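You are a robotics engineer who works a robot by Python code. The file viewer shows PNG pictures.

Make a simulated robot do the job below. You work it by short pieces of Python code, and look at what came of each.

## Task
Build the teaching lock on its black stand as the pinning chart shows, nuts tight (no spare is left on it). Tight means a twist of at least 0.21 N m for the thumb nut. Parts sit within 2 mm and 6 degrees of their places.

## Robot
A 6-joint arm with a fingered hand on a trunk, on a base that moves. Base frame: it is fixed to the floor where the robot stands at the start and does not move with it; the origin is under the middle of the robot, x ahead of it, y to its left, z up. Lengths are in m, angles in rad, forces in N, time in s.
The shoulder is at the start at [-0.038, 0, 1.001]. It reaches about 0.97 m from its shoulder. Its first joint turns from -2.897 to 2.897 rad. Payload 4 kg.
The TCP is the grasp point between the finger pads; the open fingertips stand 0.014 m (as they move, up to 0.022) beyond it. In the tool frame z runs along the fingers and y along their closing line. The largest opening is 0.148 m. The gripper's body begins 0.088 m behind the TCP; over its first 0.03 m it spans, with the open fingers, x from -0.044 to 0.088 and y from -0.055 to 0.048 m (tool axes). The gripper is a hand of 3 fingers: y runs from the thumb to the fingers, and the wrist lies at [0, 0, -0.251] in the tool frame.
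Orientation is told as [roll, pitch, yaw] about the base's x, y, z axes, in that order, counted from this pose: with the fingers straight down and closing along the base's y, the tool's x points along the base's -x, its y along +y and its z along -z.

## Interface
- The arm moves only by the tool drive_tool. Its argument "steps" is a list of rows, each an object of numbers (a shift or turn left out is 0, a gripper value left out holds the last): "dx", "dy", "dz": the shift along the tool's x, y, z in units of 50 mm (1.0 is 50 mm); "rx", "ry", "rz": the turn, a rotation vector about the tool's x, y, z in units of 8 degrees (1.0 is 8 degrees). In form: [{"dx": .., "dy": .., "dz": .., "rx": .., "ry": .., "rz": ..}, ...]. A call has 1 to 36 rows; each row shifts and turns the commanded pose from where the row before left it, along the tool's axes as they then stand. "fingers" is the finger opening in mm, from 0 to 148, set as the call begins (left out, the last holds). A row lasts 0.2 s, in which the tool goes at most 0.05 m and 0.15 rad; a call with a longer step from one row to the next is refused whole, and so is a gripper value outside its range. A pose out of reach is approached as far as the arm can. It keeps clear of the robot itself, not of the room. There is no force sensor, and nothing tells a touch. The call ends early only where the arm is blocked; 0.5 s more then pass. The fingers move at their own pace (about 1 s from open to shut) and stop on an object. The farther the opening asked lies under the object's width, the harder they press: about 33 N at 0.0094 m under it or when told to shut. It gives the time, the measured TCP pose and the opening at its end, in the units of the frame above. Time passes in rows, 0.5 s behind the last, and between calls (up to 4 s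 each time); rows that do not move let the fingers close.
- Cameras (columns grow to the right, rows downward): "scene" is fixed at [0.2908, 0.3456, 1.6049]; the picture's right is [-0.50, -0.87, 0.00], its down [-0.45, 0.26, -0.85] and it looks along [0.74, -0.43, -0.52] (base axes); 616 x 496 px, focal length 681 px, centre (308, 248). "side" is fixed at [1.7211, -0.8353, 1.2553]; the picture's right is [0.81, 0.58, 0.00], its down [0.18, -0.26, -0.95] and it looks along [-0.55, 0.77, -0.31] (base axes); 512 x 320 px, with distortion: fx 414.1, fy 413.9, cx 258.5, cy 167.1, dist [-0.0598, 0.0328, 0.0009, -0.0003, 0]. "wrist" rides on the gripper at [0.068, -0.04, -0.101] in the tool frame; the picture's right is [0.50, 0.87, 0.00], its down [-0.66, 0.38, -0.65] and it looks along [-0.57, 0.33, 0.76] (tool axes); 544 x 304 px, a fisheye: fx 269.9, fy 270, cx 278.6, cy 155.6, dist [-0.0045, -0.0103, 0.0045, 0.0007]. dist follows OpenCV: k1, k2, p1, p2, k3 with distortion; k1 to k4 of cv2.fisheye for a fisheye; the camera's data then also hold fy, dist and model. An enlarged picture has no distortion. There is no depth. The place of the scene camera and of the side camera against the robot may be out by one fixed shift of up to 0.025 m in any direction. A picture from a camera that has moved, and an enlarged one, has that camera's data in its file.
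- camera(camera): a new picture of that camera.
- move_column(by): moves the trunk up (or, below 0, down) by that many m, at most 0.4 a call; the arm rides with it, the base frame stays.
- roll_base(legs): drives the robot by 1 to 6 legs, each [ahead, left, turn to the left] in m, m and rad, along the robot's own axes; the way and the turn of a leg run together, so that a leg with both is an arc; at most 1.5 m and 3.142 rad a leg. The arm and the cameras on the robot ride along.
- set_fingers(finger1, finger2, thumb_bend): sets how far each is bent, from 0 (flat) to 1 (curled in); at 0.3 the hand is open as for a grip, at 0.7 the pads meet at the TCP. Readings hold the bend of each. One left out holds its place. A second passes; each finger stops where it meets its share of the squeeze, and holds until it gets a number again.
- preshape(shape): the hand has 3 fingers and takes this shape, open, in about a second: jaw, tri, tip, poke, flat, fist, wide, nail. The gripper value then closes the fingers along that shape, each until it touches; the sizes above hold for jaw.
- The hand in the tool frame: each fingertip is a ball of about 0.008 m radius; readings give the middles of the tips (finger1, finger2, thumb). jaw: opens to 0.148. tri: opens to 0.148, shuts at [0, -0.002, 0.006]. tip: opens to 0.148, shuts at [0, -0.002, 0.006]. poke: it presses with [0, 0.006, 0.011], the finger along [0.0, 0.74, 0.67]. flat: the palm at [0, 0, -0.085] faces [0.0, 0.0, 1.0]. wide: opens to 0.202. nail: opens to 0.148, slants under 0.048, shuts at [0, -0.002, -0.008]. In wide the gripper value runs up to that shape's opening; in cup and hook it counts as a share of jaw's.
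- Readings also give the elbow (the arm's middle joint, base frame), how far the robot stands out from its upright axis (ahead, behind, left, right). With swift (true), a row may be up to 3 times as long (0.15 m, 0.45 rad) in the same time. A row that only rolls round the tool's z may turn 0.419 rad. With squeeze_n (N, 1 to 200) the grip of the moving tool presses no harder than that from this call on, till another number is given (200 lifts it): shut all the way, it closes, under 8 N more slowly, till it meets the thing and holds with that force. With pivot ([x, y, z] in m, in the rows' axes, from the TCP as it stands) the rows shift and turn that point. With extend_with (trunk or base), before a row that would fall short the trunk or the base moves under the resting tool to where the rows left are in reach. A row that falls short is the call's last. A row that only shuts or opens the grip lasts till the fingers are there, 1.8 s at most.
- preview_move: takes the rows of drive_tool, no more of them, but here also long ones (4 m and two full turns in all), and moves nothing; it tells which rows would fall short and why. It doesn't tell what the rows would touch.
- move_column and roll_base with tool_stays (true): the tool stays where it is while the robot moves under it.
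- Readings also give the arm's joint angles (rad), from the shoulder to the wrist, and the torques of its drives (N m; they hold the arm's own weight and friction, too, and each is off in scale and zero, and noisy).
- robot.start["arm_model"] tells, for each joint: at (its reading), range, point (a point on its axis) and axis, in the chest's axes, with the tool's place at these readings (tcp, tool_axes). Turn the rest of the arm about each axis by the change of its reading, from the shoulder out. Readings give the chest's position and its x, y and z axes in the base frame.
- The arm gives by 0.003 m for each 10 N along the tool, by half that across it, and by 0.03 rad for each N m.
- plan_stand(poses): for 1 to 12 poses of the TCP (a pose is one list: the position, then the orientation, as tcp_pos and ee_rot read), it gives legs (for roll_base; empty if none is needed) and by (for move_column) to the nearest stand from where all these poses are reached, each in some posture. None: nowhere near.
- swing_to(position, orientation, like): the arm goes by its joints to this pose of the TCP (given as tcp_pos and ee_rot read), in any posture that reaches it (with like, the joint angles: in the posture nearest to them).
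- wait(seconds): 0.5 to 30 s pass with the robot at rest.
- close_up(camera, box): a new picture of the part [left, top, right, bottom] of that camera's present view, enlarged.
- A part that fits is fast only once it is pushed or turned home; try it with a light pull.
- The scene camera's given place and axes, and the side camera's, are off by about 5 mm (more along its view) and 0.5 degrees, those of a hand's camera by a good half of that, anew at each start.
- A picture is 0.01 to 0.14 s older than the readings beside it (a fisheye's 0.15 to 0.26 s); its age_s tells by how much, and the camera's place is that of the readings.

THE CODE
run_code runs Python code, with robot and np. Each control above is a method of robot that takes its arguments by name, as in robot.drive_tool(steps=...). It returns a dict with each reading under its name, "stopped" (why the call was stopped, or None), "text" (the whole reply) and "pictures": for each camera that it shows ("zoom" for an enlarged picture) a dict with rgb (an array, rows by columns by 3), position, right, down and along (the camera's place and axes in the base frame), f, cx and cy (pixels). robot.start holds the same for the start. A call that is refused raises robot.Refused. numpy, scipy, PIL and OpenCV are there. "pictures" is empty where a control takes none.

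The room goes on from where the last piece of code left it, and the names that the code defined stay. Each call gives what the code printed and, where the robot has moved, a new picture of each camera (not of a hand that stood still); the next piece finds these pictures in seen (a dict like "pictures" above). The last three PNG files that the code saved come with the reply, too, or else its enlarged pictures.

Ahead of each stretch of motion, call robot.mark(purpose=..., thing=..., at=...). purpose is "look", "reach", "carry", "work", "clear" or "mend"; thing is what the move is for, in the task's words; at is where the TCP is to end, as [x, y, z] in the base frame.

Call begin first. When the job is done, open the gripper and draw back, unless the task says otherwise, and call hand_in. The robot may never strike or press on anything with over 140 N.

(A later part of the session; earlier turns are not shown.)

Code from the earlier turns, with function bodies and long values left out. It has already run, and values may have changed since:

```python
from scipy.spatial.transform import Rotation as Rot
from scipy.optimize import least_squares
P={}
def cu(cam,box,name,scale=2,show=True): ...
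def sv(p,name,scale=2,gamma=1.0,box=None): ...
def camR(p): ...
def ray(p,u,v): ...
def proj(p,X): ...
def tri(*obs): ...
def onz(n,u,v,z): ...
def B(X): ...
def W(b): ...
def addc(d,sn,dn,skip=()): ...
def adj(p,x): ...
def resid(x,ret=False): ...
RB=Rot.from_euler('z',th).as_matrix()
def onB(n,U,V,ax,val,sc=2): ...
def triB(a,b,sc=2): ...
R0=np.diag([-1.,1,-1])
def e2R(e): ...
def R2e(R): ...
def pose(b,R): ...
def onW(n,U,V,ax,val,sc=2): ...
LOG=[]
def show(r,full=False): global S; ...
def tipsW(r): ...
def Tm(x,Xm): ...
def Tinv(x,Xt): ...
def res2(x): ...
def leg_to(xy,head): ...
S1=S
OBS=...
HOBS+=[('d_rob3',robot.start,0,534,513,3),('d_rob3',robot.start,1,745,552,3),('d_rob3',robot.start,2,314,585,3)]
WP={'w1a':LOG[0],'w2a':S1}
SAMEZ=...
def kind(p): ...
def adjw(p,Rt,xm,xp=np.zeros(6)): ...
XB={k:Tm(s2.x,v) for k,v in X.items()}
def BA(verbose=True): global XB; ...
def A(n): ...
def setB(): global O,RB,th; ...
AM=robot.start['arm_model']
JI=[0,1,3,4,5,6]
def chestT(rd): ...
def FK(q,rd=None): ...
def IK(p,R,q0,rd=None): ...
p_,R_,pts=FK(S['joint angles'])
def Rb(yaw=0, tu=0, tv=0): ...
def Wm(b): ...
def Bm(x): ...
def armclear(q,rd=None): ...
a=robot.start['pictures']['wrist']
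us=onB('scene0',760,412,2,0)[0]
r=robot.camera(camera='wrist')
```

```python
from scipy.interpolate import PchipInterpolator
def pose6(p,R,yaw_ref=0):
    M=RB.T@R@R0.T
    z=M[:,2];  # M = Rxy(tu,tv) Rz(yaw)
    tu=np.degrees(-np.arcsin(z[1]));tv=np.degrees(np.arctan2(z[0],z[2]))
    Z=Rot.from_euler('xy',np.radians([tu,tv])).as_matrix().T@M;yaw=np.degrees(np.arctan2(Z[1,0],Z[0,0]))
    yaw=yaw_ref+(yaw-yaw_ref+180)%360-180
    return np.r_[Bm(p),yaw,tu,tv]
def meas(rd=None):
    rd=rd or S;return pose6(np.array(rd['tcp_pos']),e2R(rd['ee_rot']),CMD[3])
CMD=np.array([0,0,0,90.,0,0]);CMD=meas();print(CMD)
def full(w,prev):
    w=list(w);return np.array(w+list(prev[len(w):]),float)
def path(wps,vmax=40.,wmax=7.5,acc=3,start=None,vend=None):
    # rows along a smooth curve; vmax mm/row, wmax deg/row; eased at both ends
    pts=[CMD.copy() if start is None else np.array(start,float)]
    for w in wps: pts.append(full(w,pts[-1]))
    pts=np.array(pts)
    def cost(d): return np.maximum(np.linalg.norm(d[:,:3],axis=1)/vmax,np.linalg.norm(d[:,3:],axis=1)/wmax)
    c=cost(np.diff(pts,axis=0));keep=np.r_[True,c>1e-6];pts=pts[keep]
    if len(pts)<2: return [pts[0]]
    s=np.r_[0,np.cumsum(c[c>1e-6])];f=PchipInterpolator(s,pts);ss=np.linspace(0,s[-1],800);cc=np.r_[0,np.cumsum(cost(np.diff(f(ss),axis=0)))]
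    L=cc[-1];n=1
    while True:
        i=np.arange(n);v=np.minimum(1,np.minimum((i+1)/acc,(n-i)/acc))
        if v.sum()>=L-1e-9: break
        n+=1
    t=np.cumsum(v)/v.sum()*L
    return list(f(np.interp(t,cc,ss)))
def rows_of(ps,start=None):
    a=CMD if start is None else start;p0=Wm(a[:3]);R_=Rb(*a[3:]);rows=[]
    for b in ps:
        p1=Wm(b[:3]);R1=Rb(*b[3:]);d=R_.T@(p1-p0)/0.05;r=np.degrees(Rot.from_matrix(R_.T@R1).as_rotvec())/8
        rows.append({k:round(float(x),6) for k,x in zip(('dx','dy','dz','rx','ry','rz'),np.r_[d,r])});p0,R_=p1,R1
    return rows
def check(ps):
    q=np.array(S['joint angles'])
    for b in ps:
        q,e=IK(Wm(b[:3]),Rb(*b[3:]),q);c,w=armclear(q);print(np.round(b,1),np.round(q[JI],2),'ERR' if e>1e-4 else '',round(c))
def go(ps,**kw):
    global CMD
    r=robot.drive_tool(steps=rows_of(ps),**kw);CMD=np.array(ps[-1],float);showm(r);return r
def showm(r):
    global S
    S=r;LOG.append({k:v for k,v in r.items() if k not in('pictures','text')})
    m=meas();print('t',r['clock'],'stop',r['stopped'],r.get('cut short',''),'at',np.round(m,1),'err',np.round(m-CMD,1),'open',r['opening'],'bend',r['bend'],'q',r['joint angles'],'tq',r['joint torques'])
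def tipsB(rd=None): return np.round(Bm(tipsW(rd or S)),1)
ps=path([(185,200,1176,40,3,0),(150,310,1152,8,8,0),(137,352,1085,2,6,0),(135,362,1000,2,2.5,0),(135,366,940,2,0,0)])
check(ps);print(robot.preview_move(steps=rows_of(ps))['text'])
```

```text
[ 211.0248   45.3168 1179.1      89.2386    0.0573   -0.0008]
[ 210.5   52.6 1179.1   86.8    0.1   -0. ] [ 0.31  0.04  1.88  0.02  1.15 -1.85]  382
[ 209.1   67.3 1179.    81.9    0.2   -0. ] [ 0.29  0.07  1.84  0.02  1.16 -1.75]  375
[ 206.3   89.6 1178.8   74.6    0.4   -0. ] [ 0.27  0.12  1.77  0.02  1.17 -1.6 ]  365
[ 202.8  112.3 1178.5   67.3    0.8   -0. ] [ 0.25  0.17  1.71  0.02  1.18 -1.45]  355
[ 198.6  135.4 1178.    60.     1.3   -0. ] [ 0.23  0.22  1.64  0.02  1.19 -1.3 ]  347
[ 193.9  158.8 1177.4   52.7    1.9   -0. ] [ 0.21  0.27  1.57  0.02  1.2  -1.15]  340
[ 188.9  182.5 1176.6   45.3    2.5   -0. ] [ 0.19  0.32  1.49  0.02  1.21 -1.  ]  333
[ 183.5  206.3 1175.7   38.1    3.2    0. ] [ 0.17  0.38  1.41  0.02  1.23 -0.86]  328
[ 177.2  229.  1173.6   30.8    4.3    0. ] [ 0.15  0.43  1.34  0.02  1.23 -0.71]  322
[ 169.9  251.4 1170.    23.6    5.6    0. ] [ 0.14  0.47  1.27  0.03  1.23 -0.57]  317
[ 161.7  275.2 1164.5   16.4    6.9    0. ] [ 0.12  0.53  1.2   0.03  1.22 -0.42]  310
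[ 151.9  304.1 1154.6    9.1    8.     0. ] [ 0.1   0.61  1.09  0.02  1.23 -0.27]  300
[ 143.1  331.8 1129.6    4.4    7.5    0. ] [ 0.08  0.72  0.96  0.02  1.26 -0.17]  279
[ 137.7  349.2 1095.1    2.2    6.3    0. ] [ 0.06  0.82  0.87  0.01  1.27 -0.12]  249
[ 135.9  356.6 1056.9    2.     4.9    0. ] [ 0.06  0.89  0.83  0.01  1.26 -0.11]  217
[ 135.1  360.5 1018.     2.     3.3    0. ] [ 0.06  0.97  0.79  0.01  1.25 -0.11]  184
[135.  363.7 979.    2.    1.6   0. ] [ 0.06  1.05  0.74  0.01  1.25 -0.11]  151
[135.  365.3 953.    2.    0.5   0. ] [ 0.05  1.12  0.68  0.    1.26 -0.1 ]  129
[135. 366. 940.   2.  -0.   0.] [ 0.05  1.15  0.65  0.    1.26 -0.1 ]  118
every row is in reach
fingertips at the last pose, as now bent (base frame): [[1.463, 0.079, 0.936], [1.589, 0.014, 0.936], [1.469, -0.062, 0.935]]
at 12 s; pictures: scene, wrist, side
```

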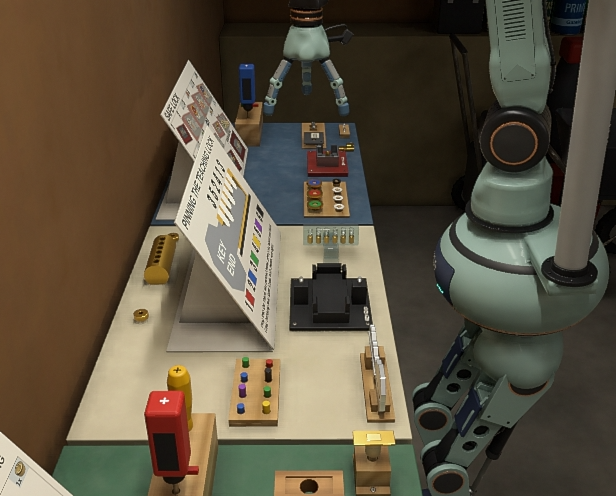

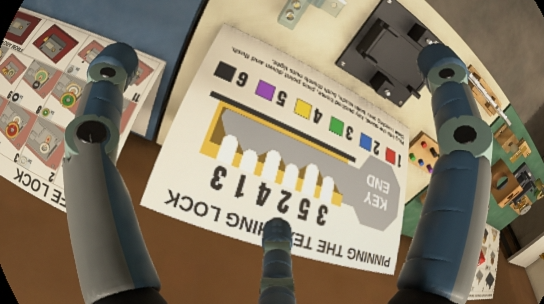

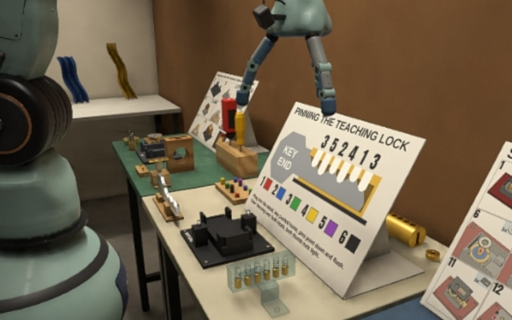

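```python
def mark(p,t,b): robot.mark(purpose=p,thing=t,at=[round(float(x),4) for x in Wm(b[:3])])
mark('reach','plug',(135,366,878))
r=go(ps,fingers=92);print(r['fingertips'],tipsB(),r['chest position'])
S2=S
cu('scene',[90,60,330,300],'s_a',show=False);sv(P['s_a'],'s_a',2,0.7)
cu('wrist',[130,20,430,300],'w3');WP['w3']=S
```

```text
t 16.6 stop None  at [134.3 366.  940.1   1.9   0.2   0. ] err [-0.7 -0.   0.1 -0.1  0.2  0. ] open 0.0924 bend [0.45, 0.45, 0.45] q [0.056, 1.141, 0.0, 0.667, 0.005, 1.257, -0.105] tq [-0.08, -23.99, -0.03, -4.79, -0.04, 0.0, 0.08]
[[0.0465, 0.0267, 0.0066], [-0.046, 0.027, 0.0064], [-0.0003, -0.0542, 0.0059]] [[ 86.9 391.1 933.6]
 [179.4 394.5 933.8]
 [136.4 311.9 934. ]] [1.1039, -0.6043, 1.1688]
at 17 s; pictures: scene, wrist, side, s_a.png, w3.png
```

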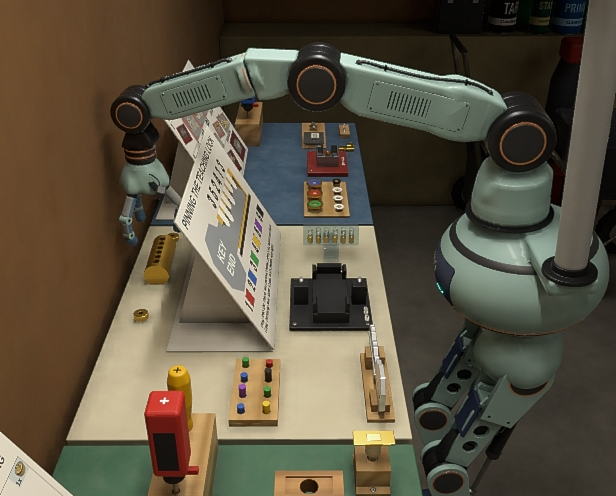

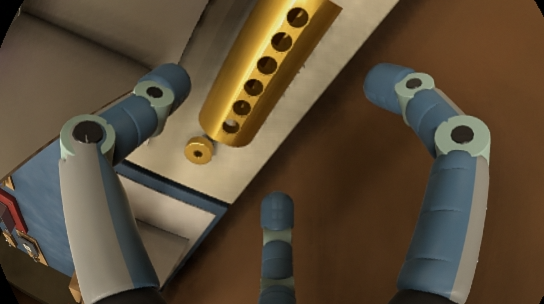

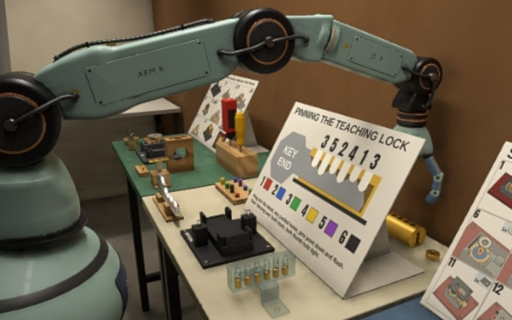

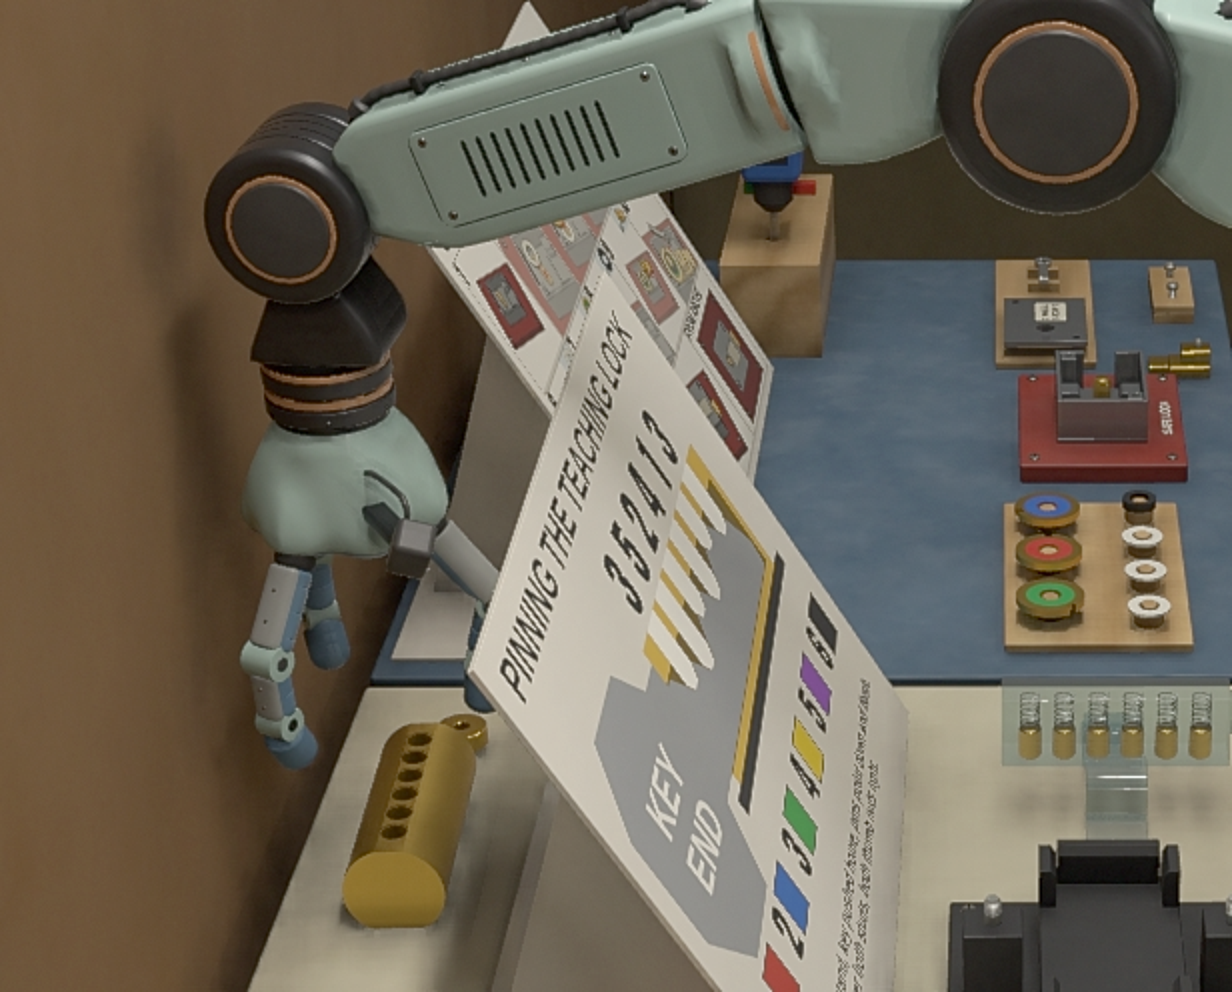

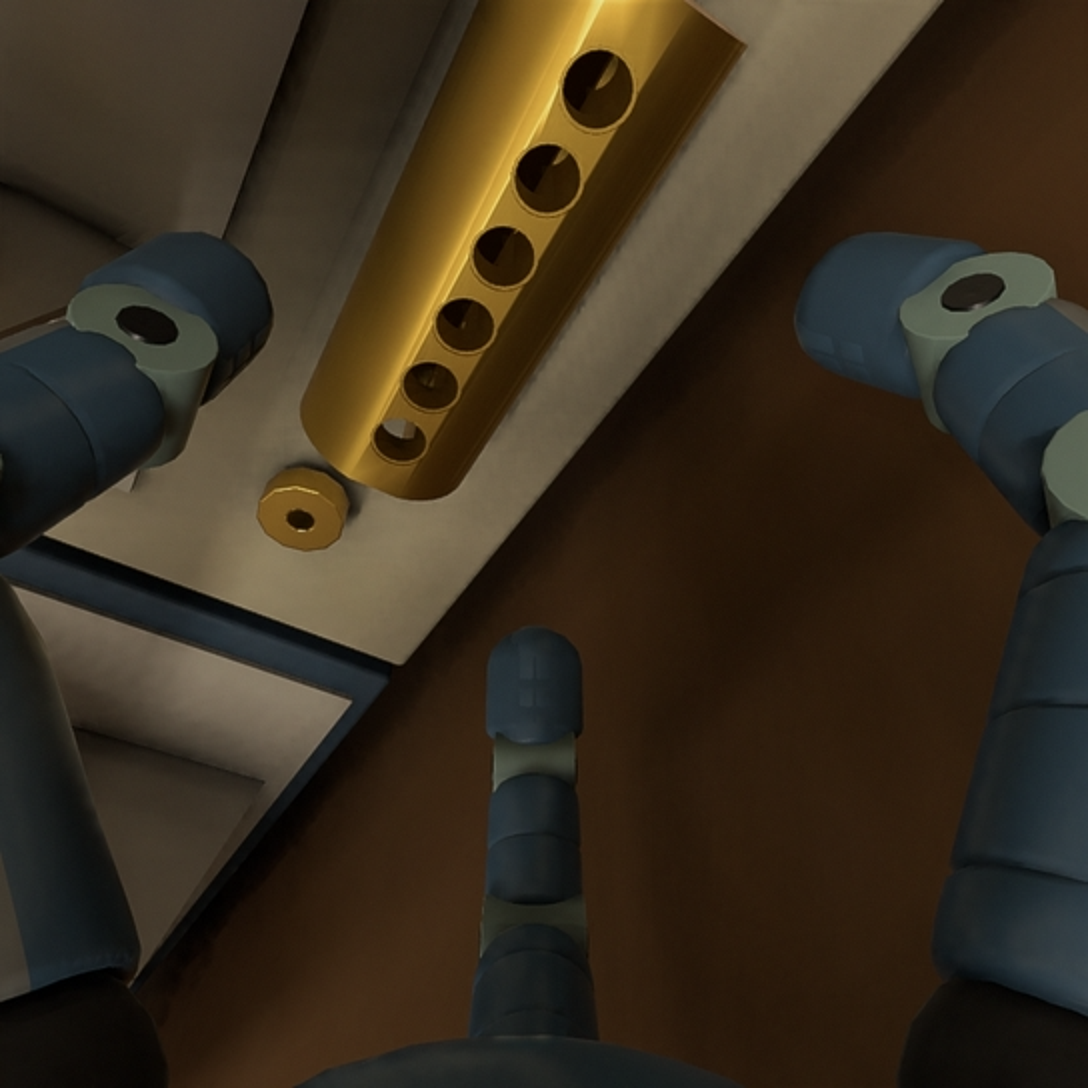

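```python
OBS+=[('w3',k,*uv,1.5) for k,uv in {'h1':(399,441),'h2':(430,386),'h3':(465,325),'h4':(504,257),'h5':(548,179),'h6':(598,89),'nut1':(299,519)}.items()]
print('pred',np.round(proj(A('w3'),np.array([XB[k] for k in ['h1','h2','h3','h4','h5','h6','nut1']]))*2))
cu('scene',[100,160,200,290],'s_f2',show=False);sv(P['s_f2'],'s_f2',2,0.7)
cu('side',[380,140,470,250],'d_f2',show=False);sv(P['d_f2'],'d_f2',2,0.7)
print(proj(A('s_f2'),tipsW(S))*2,proj(A('d_f2'),tipsW(S))*2)
r=robot.camera(camera='wrist');P['w3full']=r['pictures']['wrist'];WP['w3full']=S2;sv(P['w3full'],'w3full',3,0.7)
def infinger(n,U,V,fi,w,sc=2):
    rd=WP[n];Rt=e2R(rd['ee_rot']);o,d=ray(A(n),U/sc,V/sc);o=Rt.T@(o-rd['tcp_pos']);d=Rt.T@d
    a=np.radians([30,150,270][fi]);er=np.array([np.cos(a),np.sin(a),0]);el=np.array([-np.sin(a),np.cos(a),0])
    x=o+d*(w/1000-o@el)/(d@el);return np.round([x@er*1000,x[2]*1000],1)
for w in (8,9):
  print('open',infinger('w2full',1340,219,0,-w,3),infinger('w2full',1394,403,0,-w,3),infinger('w2full',324,216,2,w,3),infinger('w2full',275,398,2,w,3))
  print('92',infinger('w3',973,292,0,-w),infinger('w3full',462,134,0,-w,1),infinger('w3',147,325,2,w),infinger('w3full',88,133,2,w,1))
```

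```text
pred [[400. 456.]
 [431. 402.]
 [465. 341.]
 [504. 273.]
 [548. 196.]
 [598. 110.]
 [301. 533.]]
[[479.6359 620.4588]
 [539.3558 448.5152]
 [815.1909 524.7029]] [[345.6842 264.3291]
 [535.1068 343.267 ]
 [277.7619 341.1246]]
open [ 78.5 -15.4] [ 67. -47.] [ 78.5 -15.1] [ 66.4 -46.3]
92 [64.  -8.2] [ 65.9 -43. ] [ 60.6 -14.5] [ 70.6 -46.3]
open [ 77.8 -16.8] [ 66.6 -47.9] [ 77.9 -16.6] [ 65.9 -47.2]
92 [63.6 -9.6] [ 65.4 -43.9] [ 60.2 -15.9] [ 70.1 -47.2]
at 17 s; pictures: s_f2.png, d_f2.png, w3full.png
```

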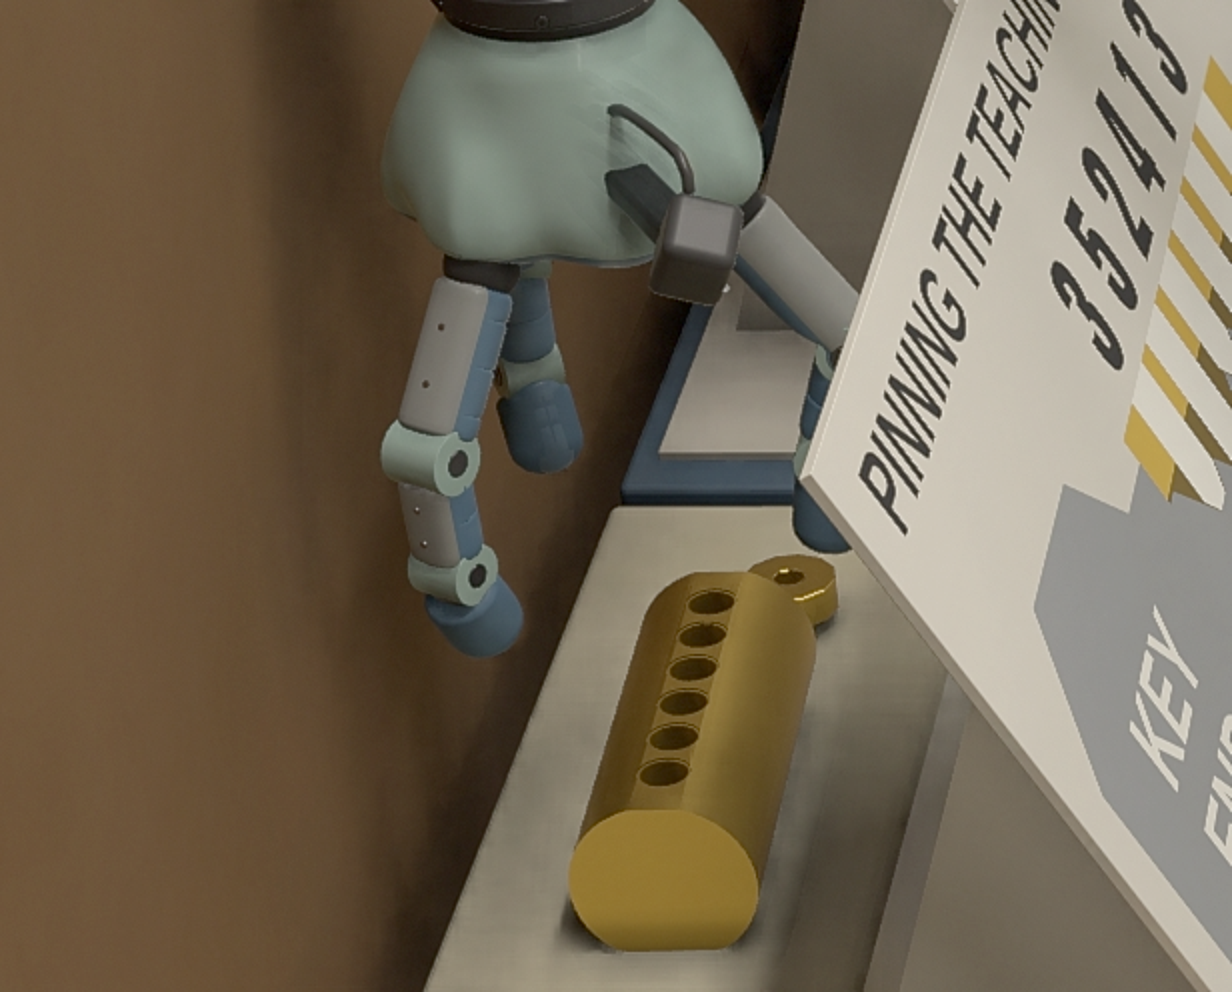

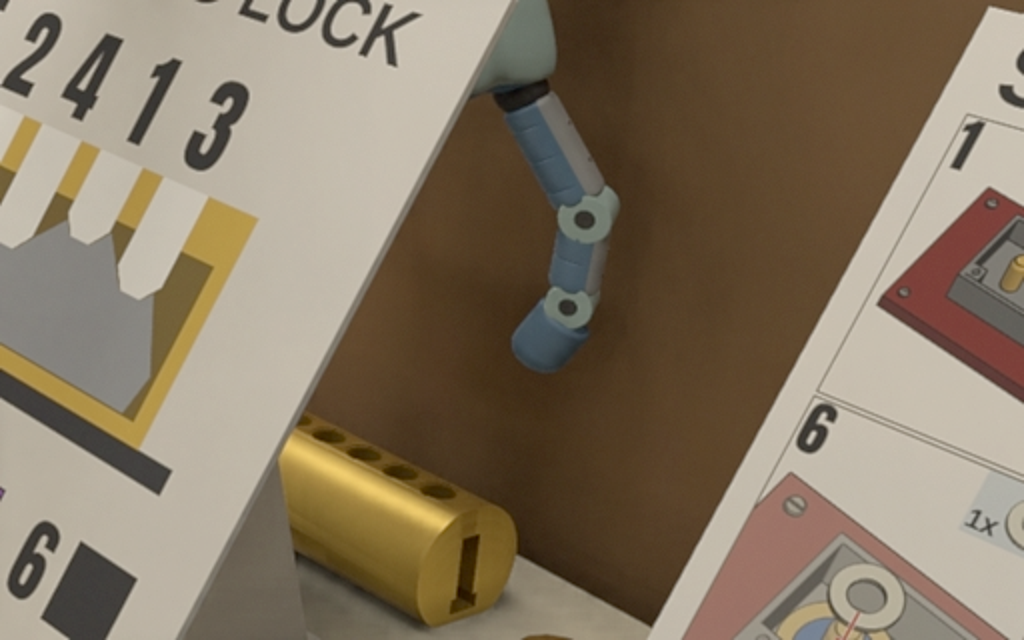

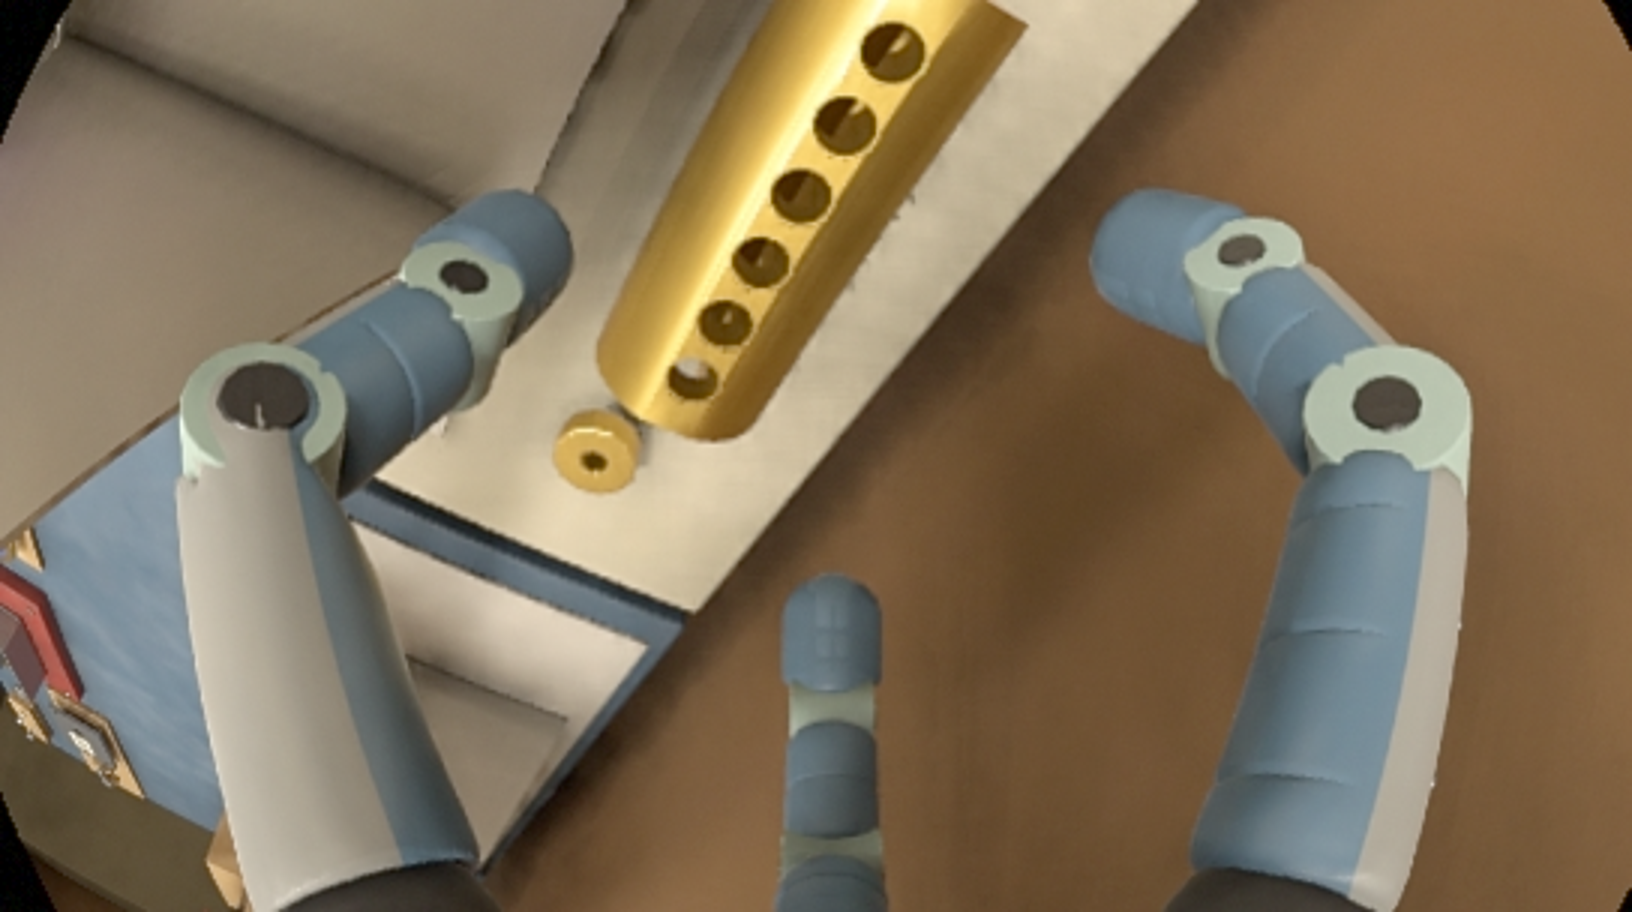

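```python
HOBS+=[('s_f2',S2,0,485,618,4),('s_f2',S2,1,545,436,4),('d_f2',S2,1,543,342,3),('w3',S2,1,534,674,5)]
BA();setB()
for k in ['studF','h1','h6','nut1','nut2','yellow','top_KF']: print(k,np.round(Bm(XB[k]),1),end='; ')
```

```text
cost 42.77873852598945 n 364 {'s': array([ 0.0029, -0.0124,  0.0199, -0.0029, -0.    ,  0.0049]), 'd': array([ 0.0031, -0.013 ,  0.0178, -0.0046,  0.0051, -0.0072]), 'w': array([-0.0027,  0.002 ,  0.0029,  0.0021,  0.0009, -0.0038]), 'tipz': np.float64(-0.00017964995794709297)}
pose noise {0.0: array([-0. , -0. ,  0.1, -0. , -0. ,  0. ]), 2.6: array([ 0. , -0. , -0.1, -0.1,  0.8, -0.5]), 12.4: array([-0.3,  0.2, -0.4,  0.2, -0.3,  0.3]), 16.6: array([ 0.3, -0.1,  0.3, -0. , -0.7,  0.4])}
sd stud [0.7991 0.578  1.1897]
('d_key', 'holdEF', array([-3.3575,  0.6799]))
('w3', 'nut1', array([0.9727, 3.2626]))
('s_h1', 0, array([-3.8376, -2.2024]))
('s_h1', 1, array([ 5.6588, -0.025 ]))
('s_h1', 2, array([ 1.7442, -2.1547]))
('d_h1', 0, array([5.3736, 1.249 ]))
('d_h1', 2, array([0.1214, 1.4371]))
('d_rob3', 0, array([1.2425, 0.2436]))
('d_rob3', 1, array([-2.439 ,  0.9496]))
('d_rob3', 2, array([1.9281, 1.6767]))
('s_f2', 0, array([-2.3529, -5.1851]))
('s_f2', 1, array([-3.0809,  5.2047]))
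('d_f2', 1, array([-3.3401,  0.7733]))
('w3', 1, array([ 6.24  , -9.7542]))
[ 1.2082 -0.2408  0.    ] [-29.3369 -29.4586 -29.4107]
studF [ -0.  -55.7 905.1]; h1 [180.8 353.2 883.4]; h6 [ 91.8 350.2 883.4]; nut1 [247.4 345.7 853. ]; nut2 [-41.9 358.4 853. ]; yellow [-300.2  109.4  870.6]; top_KF [186.1 -67.6 903.9];
at 17 s; pictures: none, as the robot has not moved
```

```python
# keep CMD as the same world pose after the small change of bench frame
def rebase(fn):
    global CMD
    p,R=Wm(CMD[:3]),Rb(*CMD[3:]);fn();CMD=pose6(p,R,CMD[3])
CMD=meas()+np.array([0.7,0,-0.1,0.1,-0.2,0]);print(CMD)
ps=path([(134.5,366.5,870,1.9,0,0)],vmax=22,acc=2)
r=go(ps);print(tipsB())
cu('scene',[100,190,220,310],'s_a',show=False);sv(P['s_a'],'s_a',2,0.7)
cu('side',[375,160,475,260],'d_a',show=False);sv(P['d_a'],'d_a',2,0.7)
```

```text
[136.9085 365.8392 940.       2.0001   0.0291   0.0076]
t 18.0 stop None  at [133.5 366.3 871.7   1.9   0.1   0. ] err [-1.  -0.2  1.7  0.   0.1  0. ] open 0.0924 bend [0.45, 0.45, 0.45] q [0.052, 1.253, 0.0, 0.639, 0.005, 1.176, -0.101] tq [0.44, -24.37, -0.02, -4.54, -0.04, -0.03, 0.0]
[[ 86.2 391.4 865.2]
 [178.6 394.8 865.4]
 [135.6 312.1 865.7]]
at 18 s; pictures: scene, wrist, side, s_a.png, d_a.png
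```

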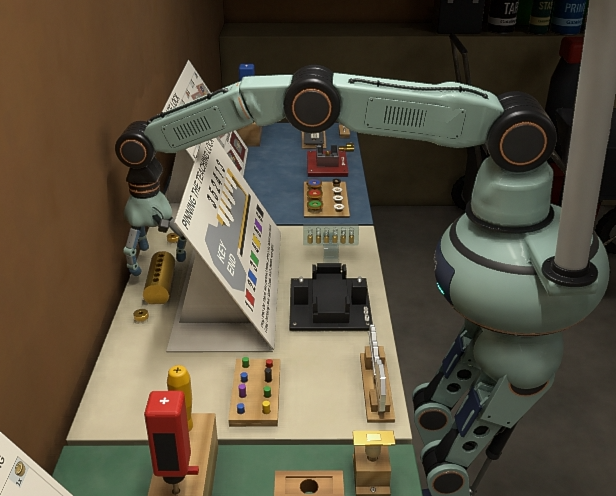

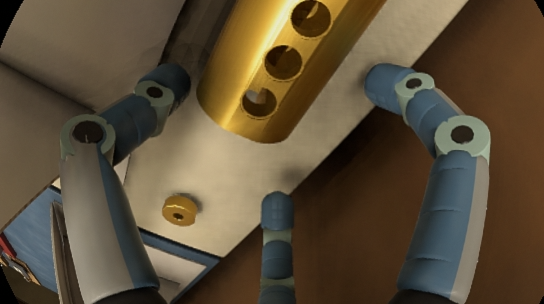

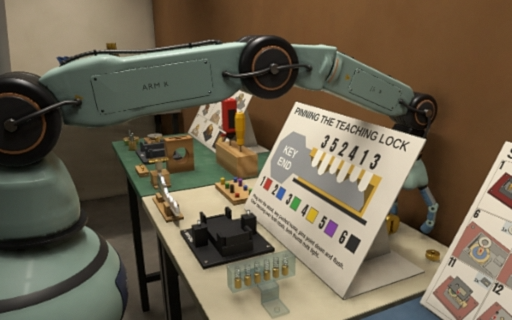

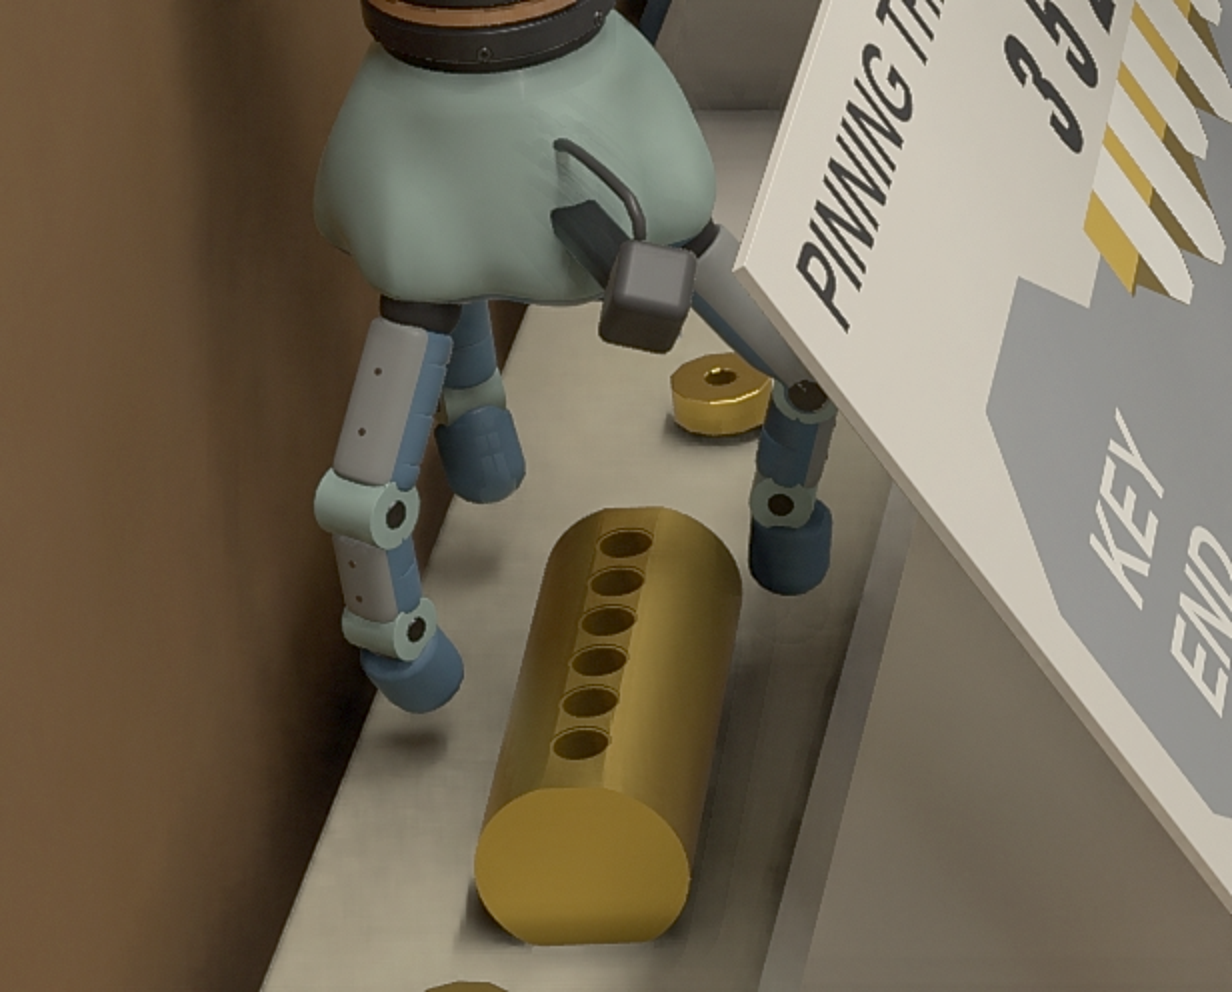

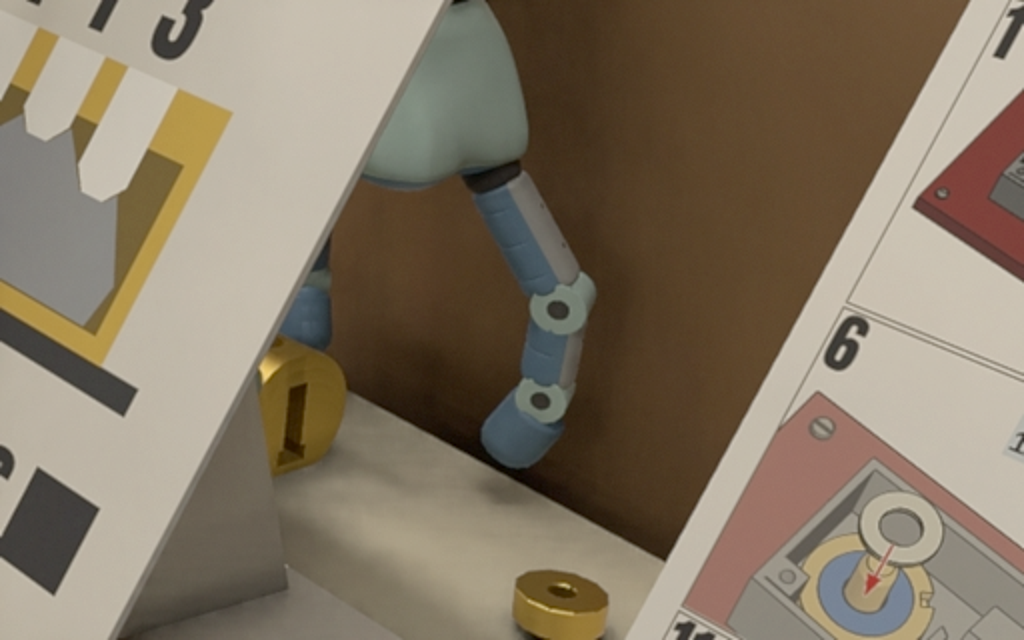

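```python
S3=S;P['s_p3']=P['s_a'];P['d_p3']=P['d_a']
H=[(625,542),(617,581),(608,620),(599,660),(590,701),(580,743)]
hb=np.array([onB('s_p3',*uv,2,883.4) for uv in H]);print(hb,np.degrees(np.arctan2(hb[0,1]-hb[5,1],hb[0,0]-hb[5,0])))
print('ends',onB('s_p3',633,508,2,883.4),onB('s_p3',575,789,2,883.4),'nut1',onB('s_p3',720,376,2,853))
cu('wrist',[130,0,430,290],'w4');WP['w4']=S
cu('scene',[110,235,212,335],'s_a',show=False);sv(P['s_a'],'s_a',2,0.7)
print(np.round(proj(A('w4'),np.array([Wm(h) for h in hb[:3]]+[XB['nut1']]))*2))
```

```text
[[113.  344.1 883.4]
 [ 94.8 342.9 883.4]
 [ 77.1 341.9 883.4]
 [ 59.3 340.8 883.4]
 [ 41.4 339.7 883.4]
 [ 23.5 338.8 883.4]] 3.388976687754006
ends [129.2 345.  883.4] [  4.4 336.4 883.4] nut1 [247.2 345.5 853. ]
[[466. 429.]
 [533. 303.]
 [618. 148.]
 [230. 771.]]
at 18 s; pictures: w4.png, s_a.png
```

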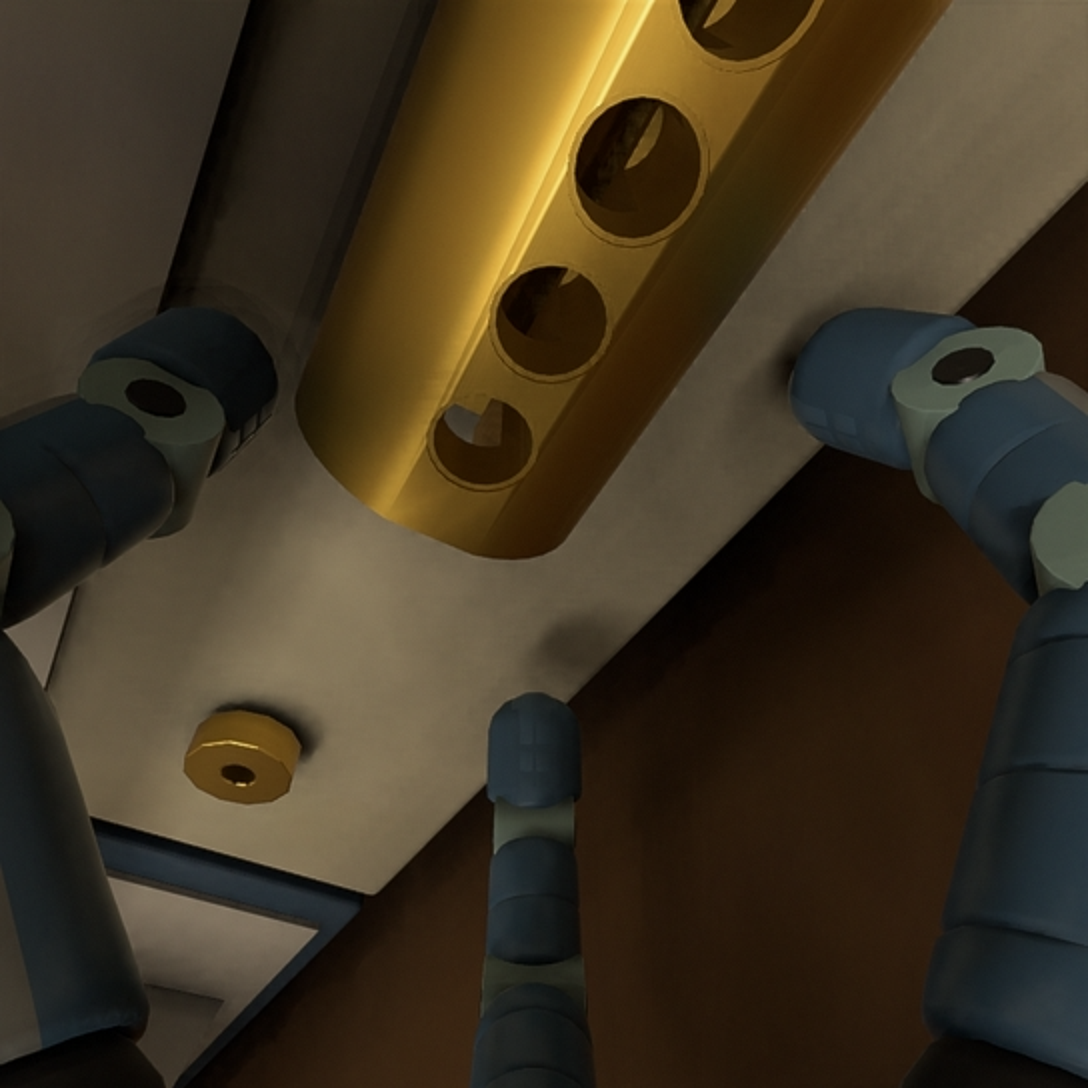

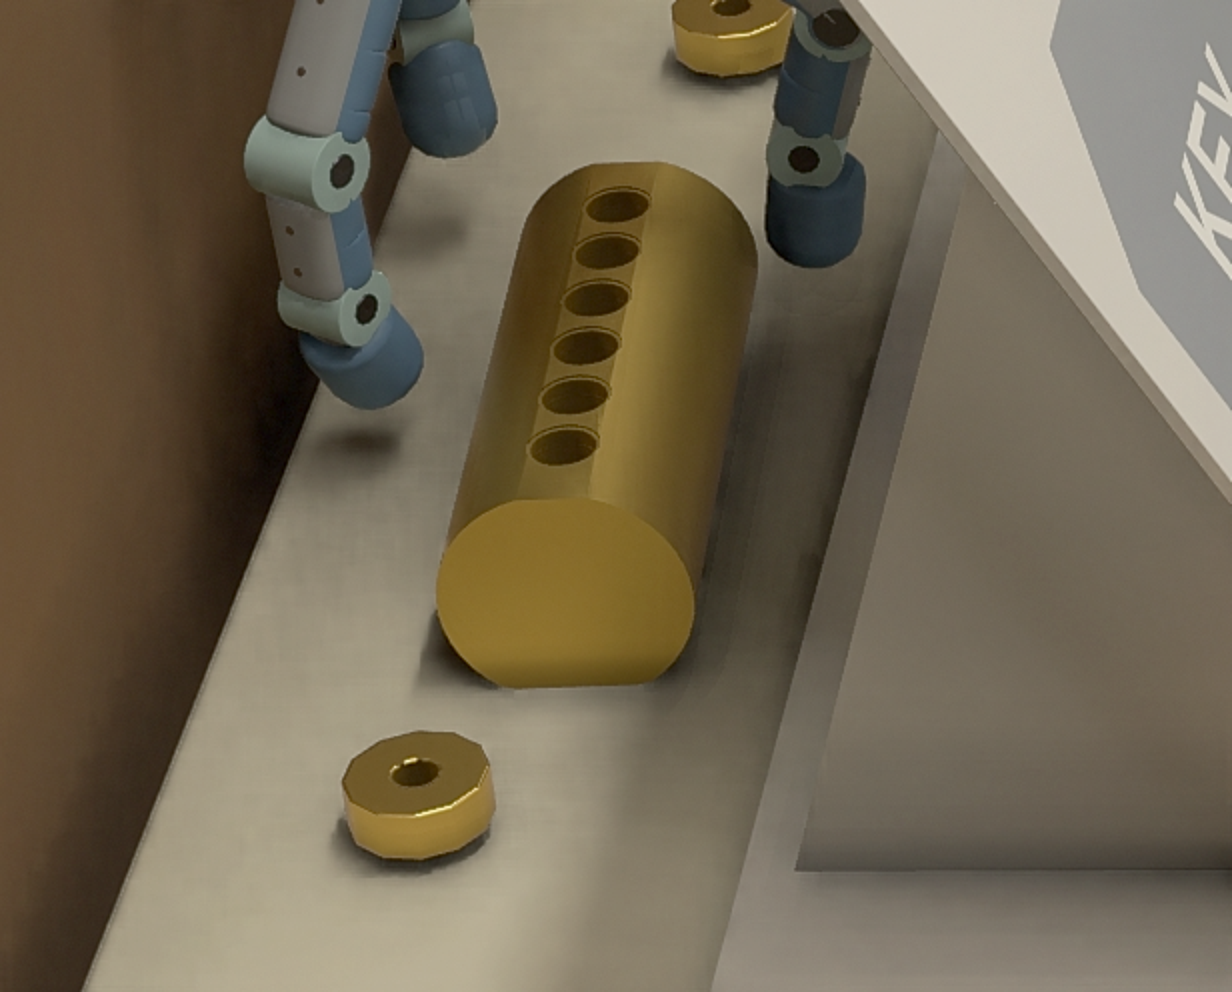

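```python
P['s_p4']=P['s_a']
OBS+=[('s_p3','g%d'%(i+1),*uv,1.5) for i,uv in enumerate(H)]+[('s_p4','g%d'%(i+1),*uv,1.5) for i,uv in enumerate([(618,204),(608,250),(597,297),(586,346),(575,395),(563,445)])]
OBS+=[('w4','g1',482,442,2),('w4','g2',551,322,2),('w4','g3',639,170,2),('w4','nut1',238,774,2),('s_p4','nut2',414,771,1.5)]
for i in range(6): XB['g%d'%(i+1)]=Wm(hb[i])
SAMEZ[3]=(['h1','h2','h3','h4','h5','h6','g1','g2','g3','g4','g5','g6'],0.0002)
def recal(v=False): BA(v);setB()
rebase(recal)
g=np.array([Bm(XB['g%d'%i]) for i in range(1,7)]);print(np.round(g,1),Bm(XB['nut2']),CMD,meas())
```

```text
cost 49.13971672407986 n 410 {'s': array([ 0.0023, -0.0118,  0.0208, -0.0025,  0.    ,  0.0046]), 'd': array([ 0.0034, -0.0138,  0.018 , -0.0044,  0.005 , -0.0076]), 'w': array([-0.0023,  0.0011,  0.0034, -0.    , -0.    , -0.0043]), 'tipz': np.float64(-0.00019704692097004817)}
pose noise {0.0: array([-0. , -0. ,  0.1, -0. , -0. ,  0. ]), 2.6: array([ 0. , -0. , -0.1, -0.2,  1.3, -0.5]), 12.4: array([-0.2,  0.2, -0.3,  0.3, -0.5,  0.1]), 16.6: array([ 1.3,  0.3,  0.4,  0.6, -1.4,  0.6]), 18.0: array([-0.3, -1.5, -0.1, -0.3,  0.1,  0.1])}
sd stud [0.7659 0.5947 1.1821]
[ 1.2084 -0.2408  0.    ] [-29.3446 -29.4729 -29.4116]
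[[113.3 344.4 883.2]
 [ 95.4 343.3 883.2]
 [ 77.5 342.4 883.2]
 [ 59.4 341.2 883.2]
 [ 41.6 340.1 883.2]
 [ 23.8 339.2 883.2]] [-41.8388 358.8264 852.8204] [134.3475 366.4132 870.       1.9076   0.       0.    ] [133.3919 366.2024 871.7      1.9077   0.1145   0.0038]
at 18 s; pictures: none, as the robot has not moved
```

```python
mark('reach','plug',(66,355.5,869.5))
ps=path([(132,361,870,2.5),(118,359,869.5,3.2),(66.5,355.5,869.3,3.4)],vmax=18,acc=2)
r=go(ps);print(tipsB())
p=cu('scene',[110,235,212,335],'s_a',show=False)
d=np.abs(p['rgb'].astype(float)-P['s_p4']['rgb'])[260:340,220:350].mean();print('plug end unchanged?',d)
if d<8:
    r=go([CMD],fingers=0);print(r['fingertips'],tipsB())
cu('scene',[110,235,212,335],'s_a',show=False);sv(P['s_a'],'s_a',2,0.7)
cu('wrist',[130,0,430,290],'w5');WP['w5']=S
```

```text
t 19.5 stop None  at [ 66.2 354.6 870.2   3.4   0.1   0.1] err [-0.3 -0.9  0.9 -0.   0.1  0.1] open 0.0924 bend [0.45, 0.45, 0.45] q [-0.045, 1.189, 0.0, 0.778, -0.005, 1.098, -0.026] tq [0.24, -23.71, -0.07, -4.58, 0.02, 0.09, -0.01]
[[ 18.2 378.5 863.7]
 [110.5 384.3 863.8]
 [ 69.7 300.5 864.2]]
plug end unchanged? 5.337948717948718
t 21.2 stop None  at [ 66.7 354.8 870.6   3.5   0.1  -0.1] err [ 0.2 -0.7  1.3  0.1  0.1 -0.1] open 0.0631 bend [0.54, 0.55, 0.5] q [-0.045, 1.185, 0.0, 0.782, -0.003, 1.096, -0.026] tq [-0.24, -23.49, -0.17, -4.11, 0.07, 0.46, 0.01]
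[[0.0326, 0.019, 0.0066], [-0.0302, 0.0178, 0.007], [0.0, -0.0449, 0.0057]] [[ 33.  371.8 864. ]
 [ 95.8 374.4 863.7]
 [ 69.5 310.  864.8]]
at 21 s; pictures: scene, wrist, side, s_a.png, w5.png
```

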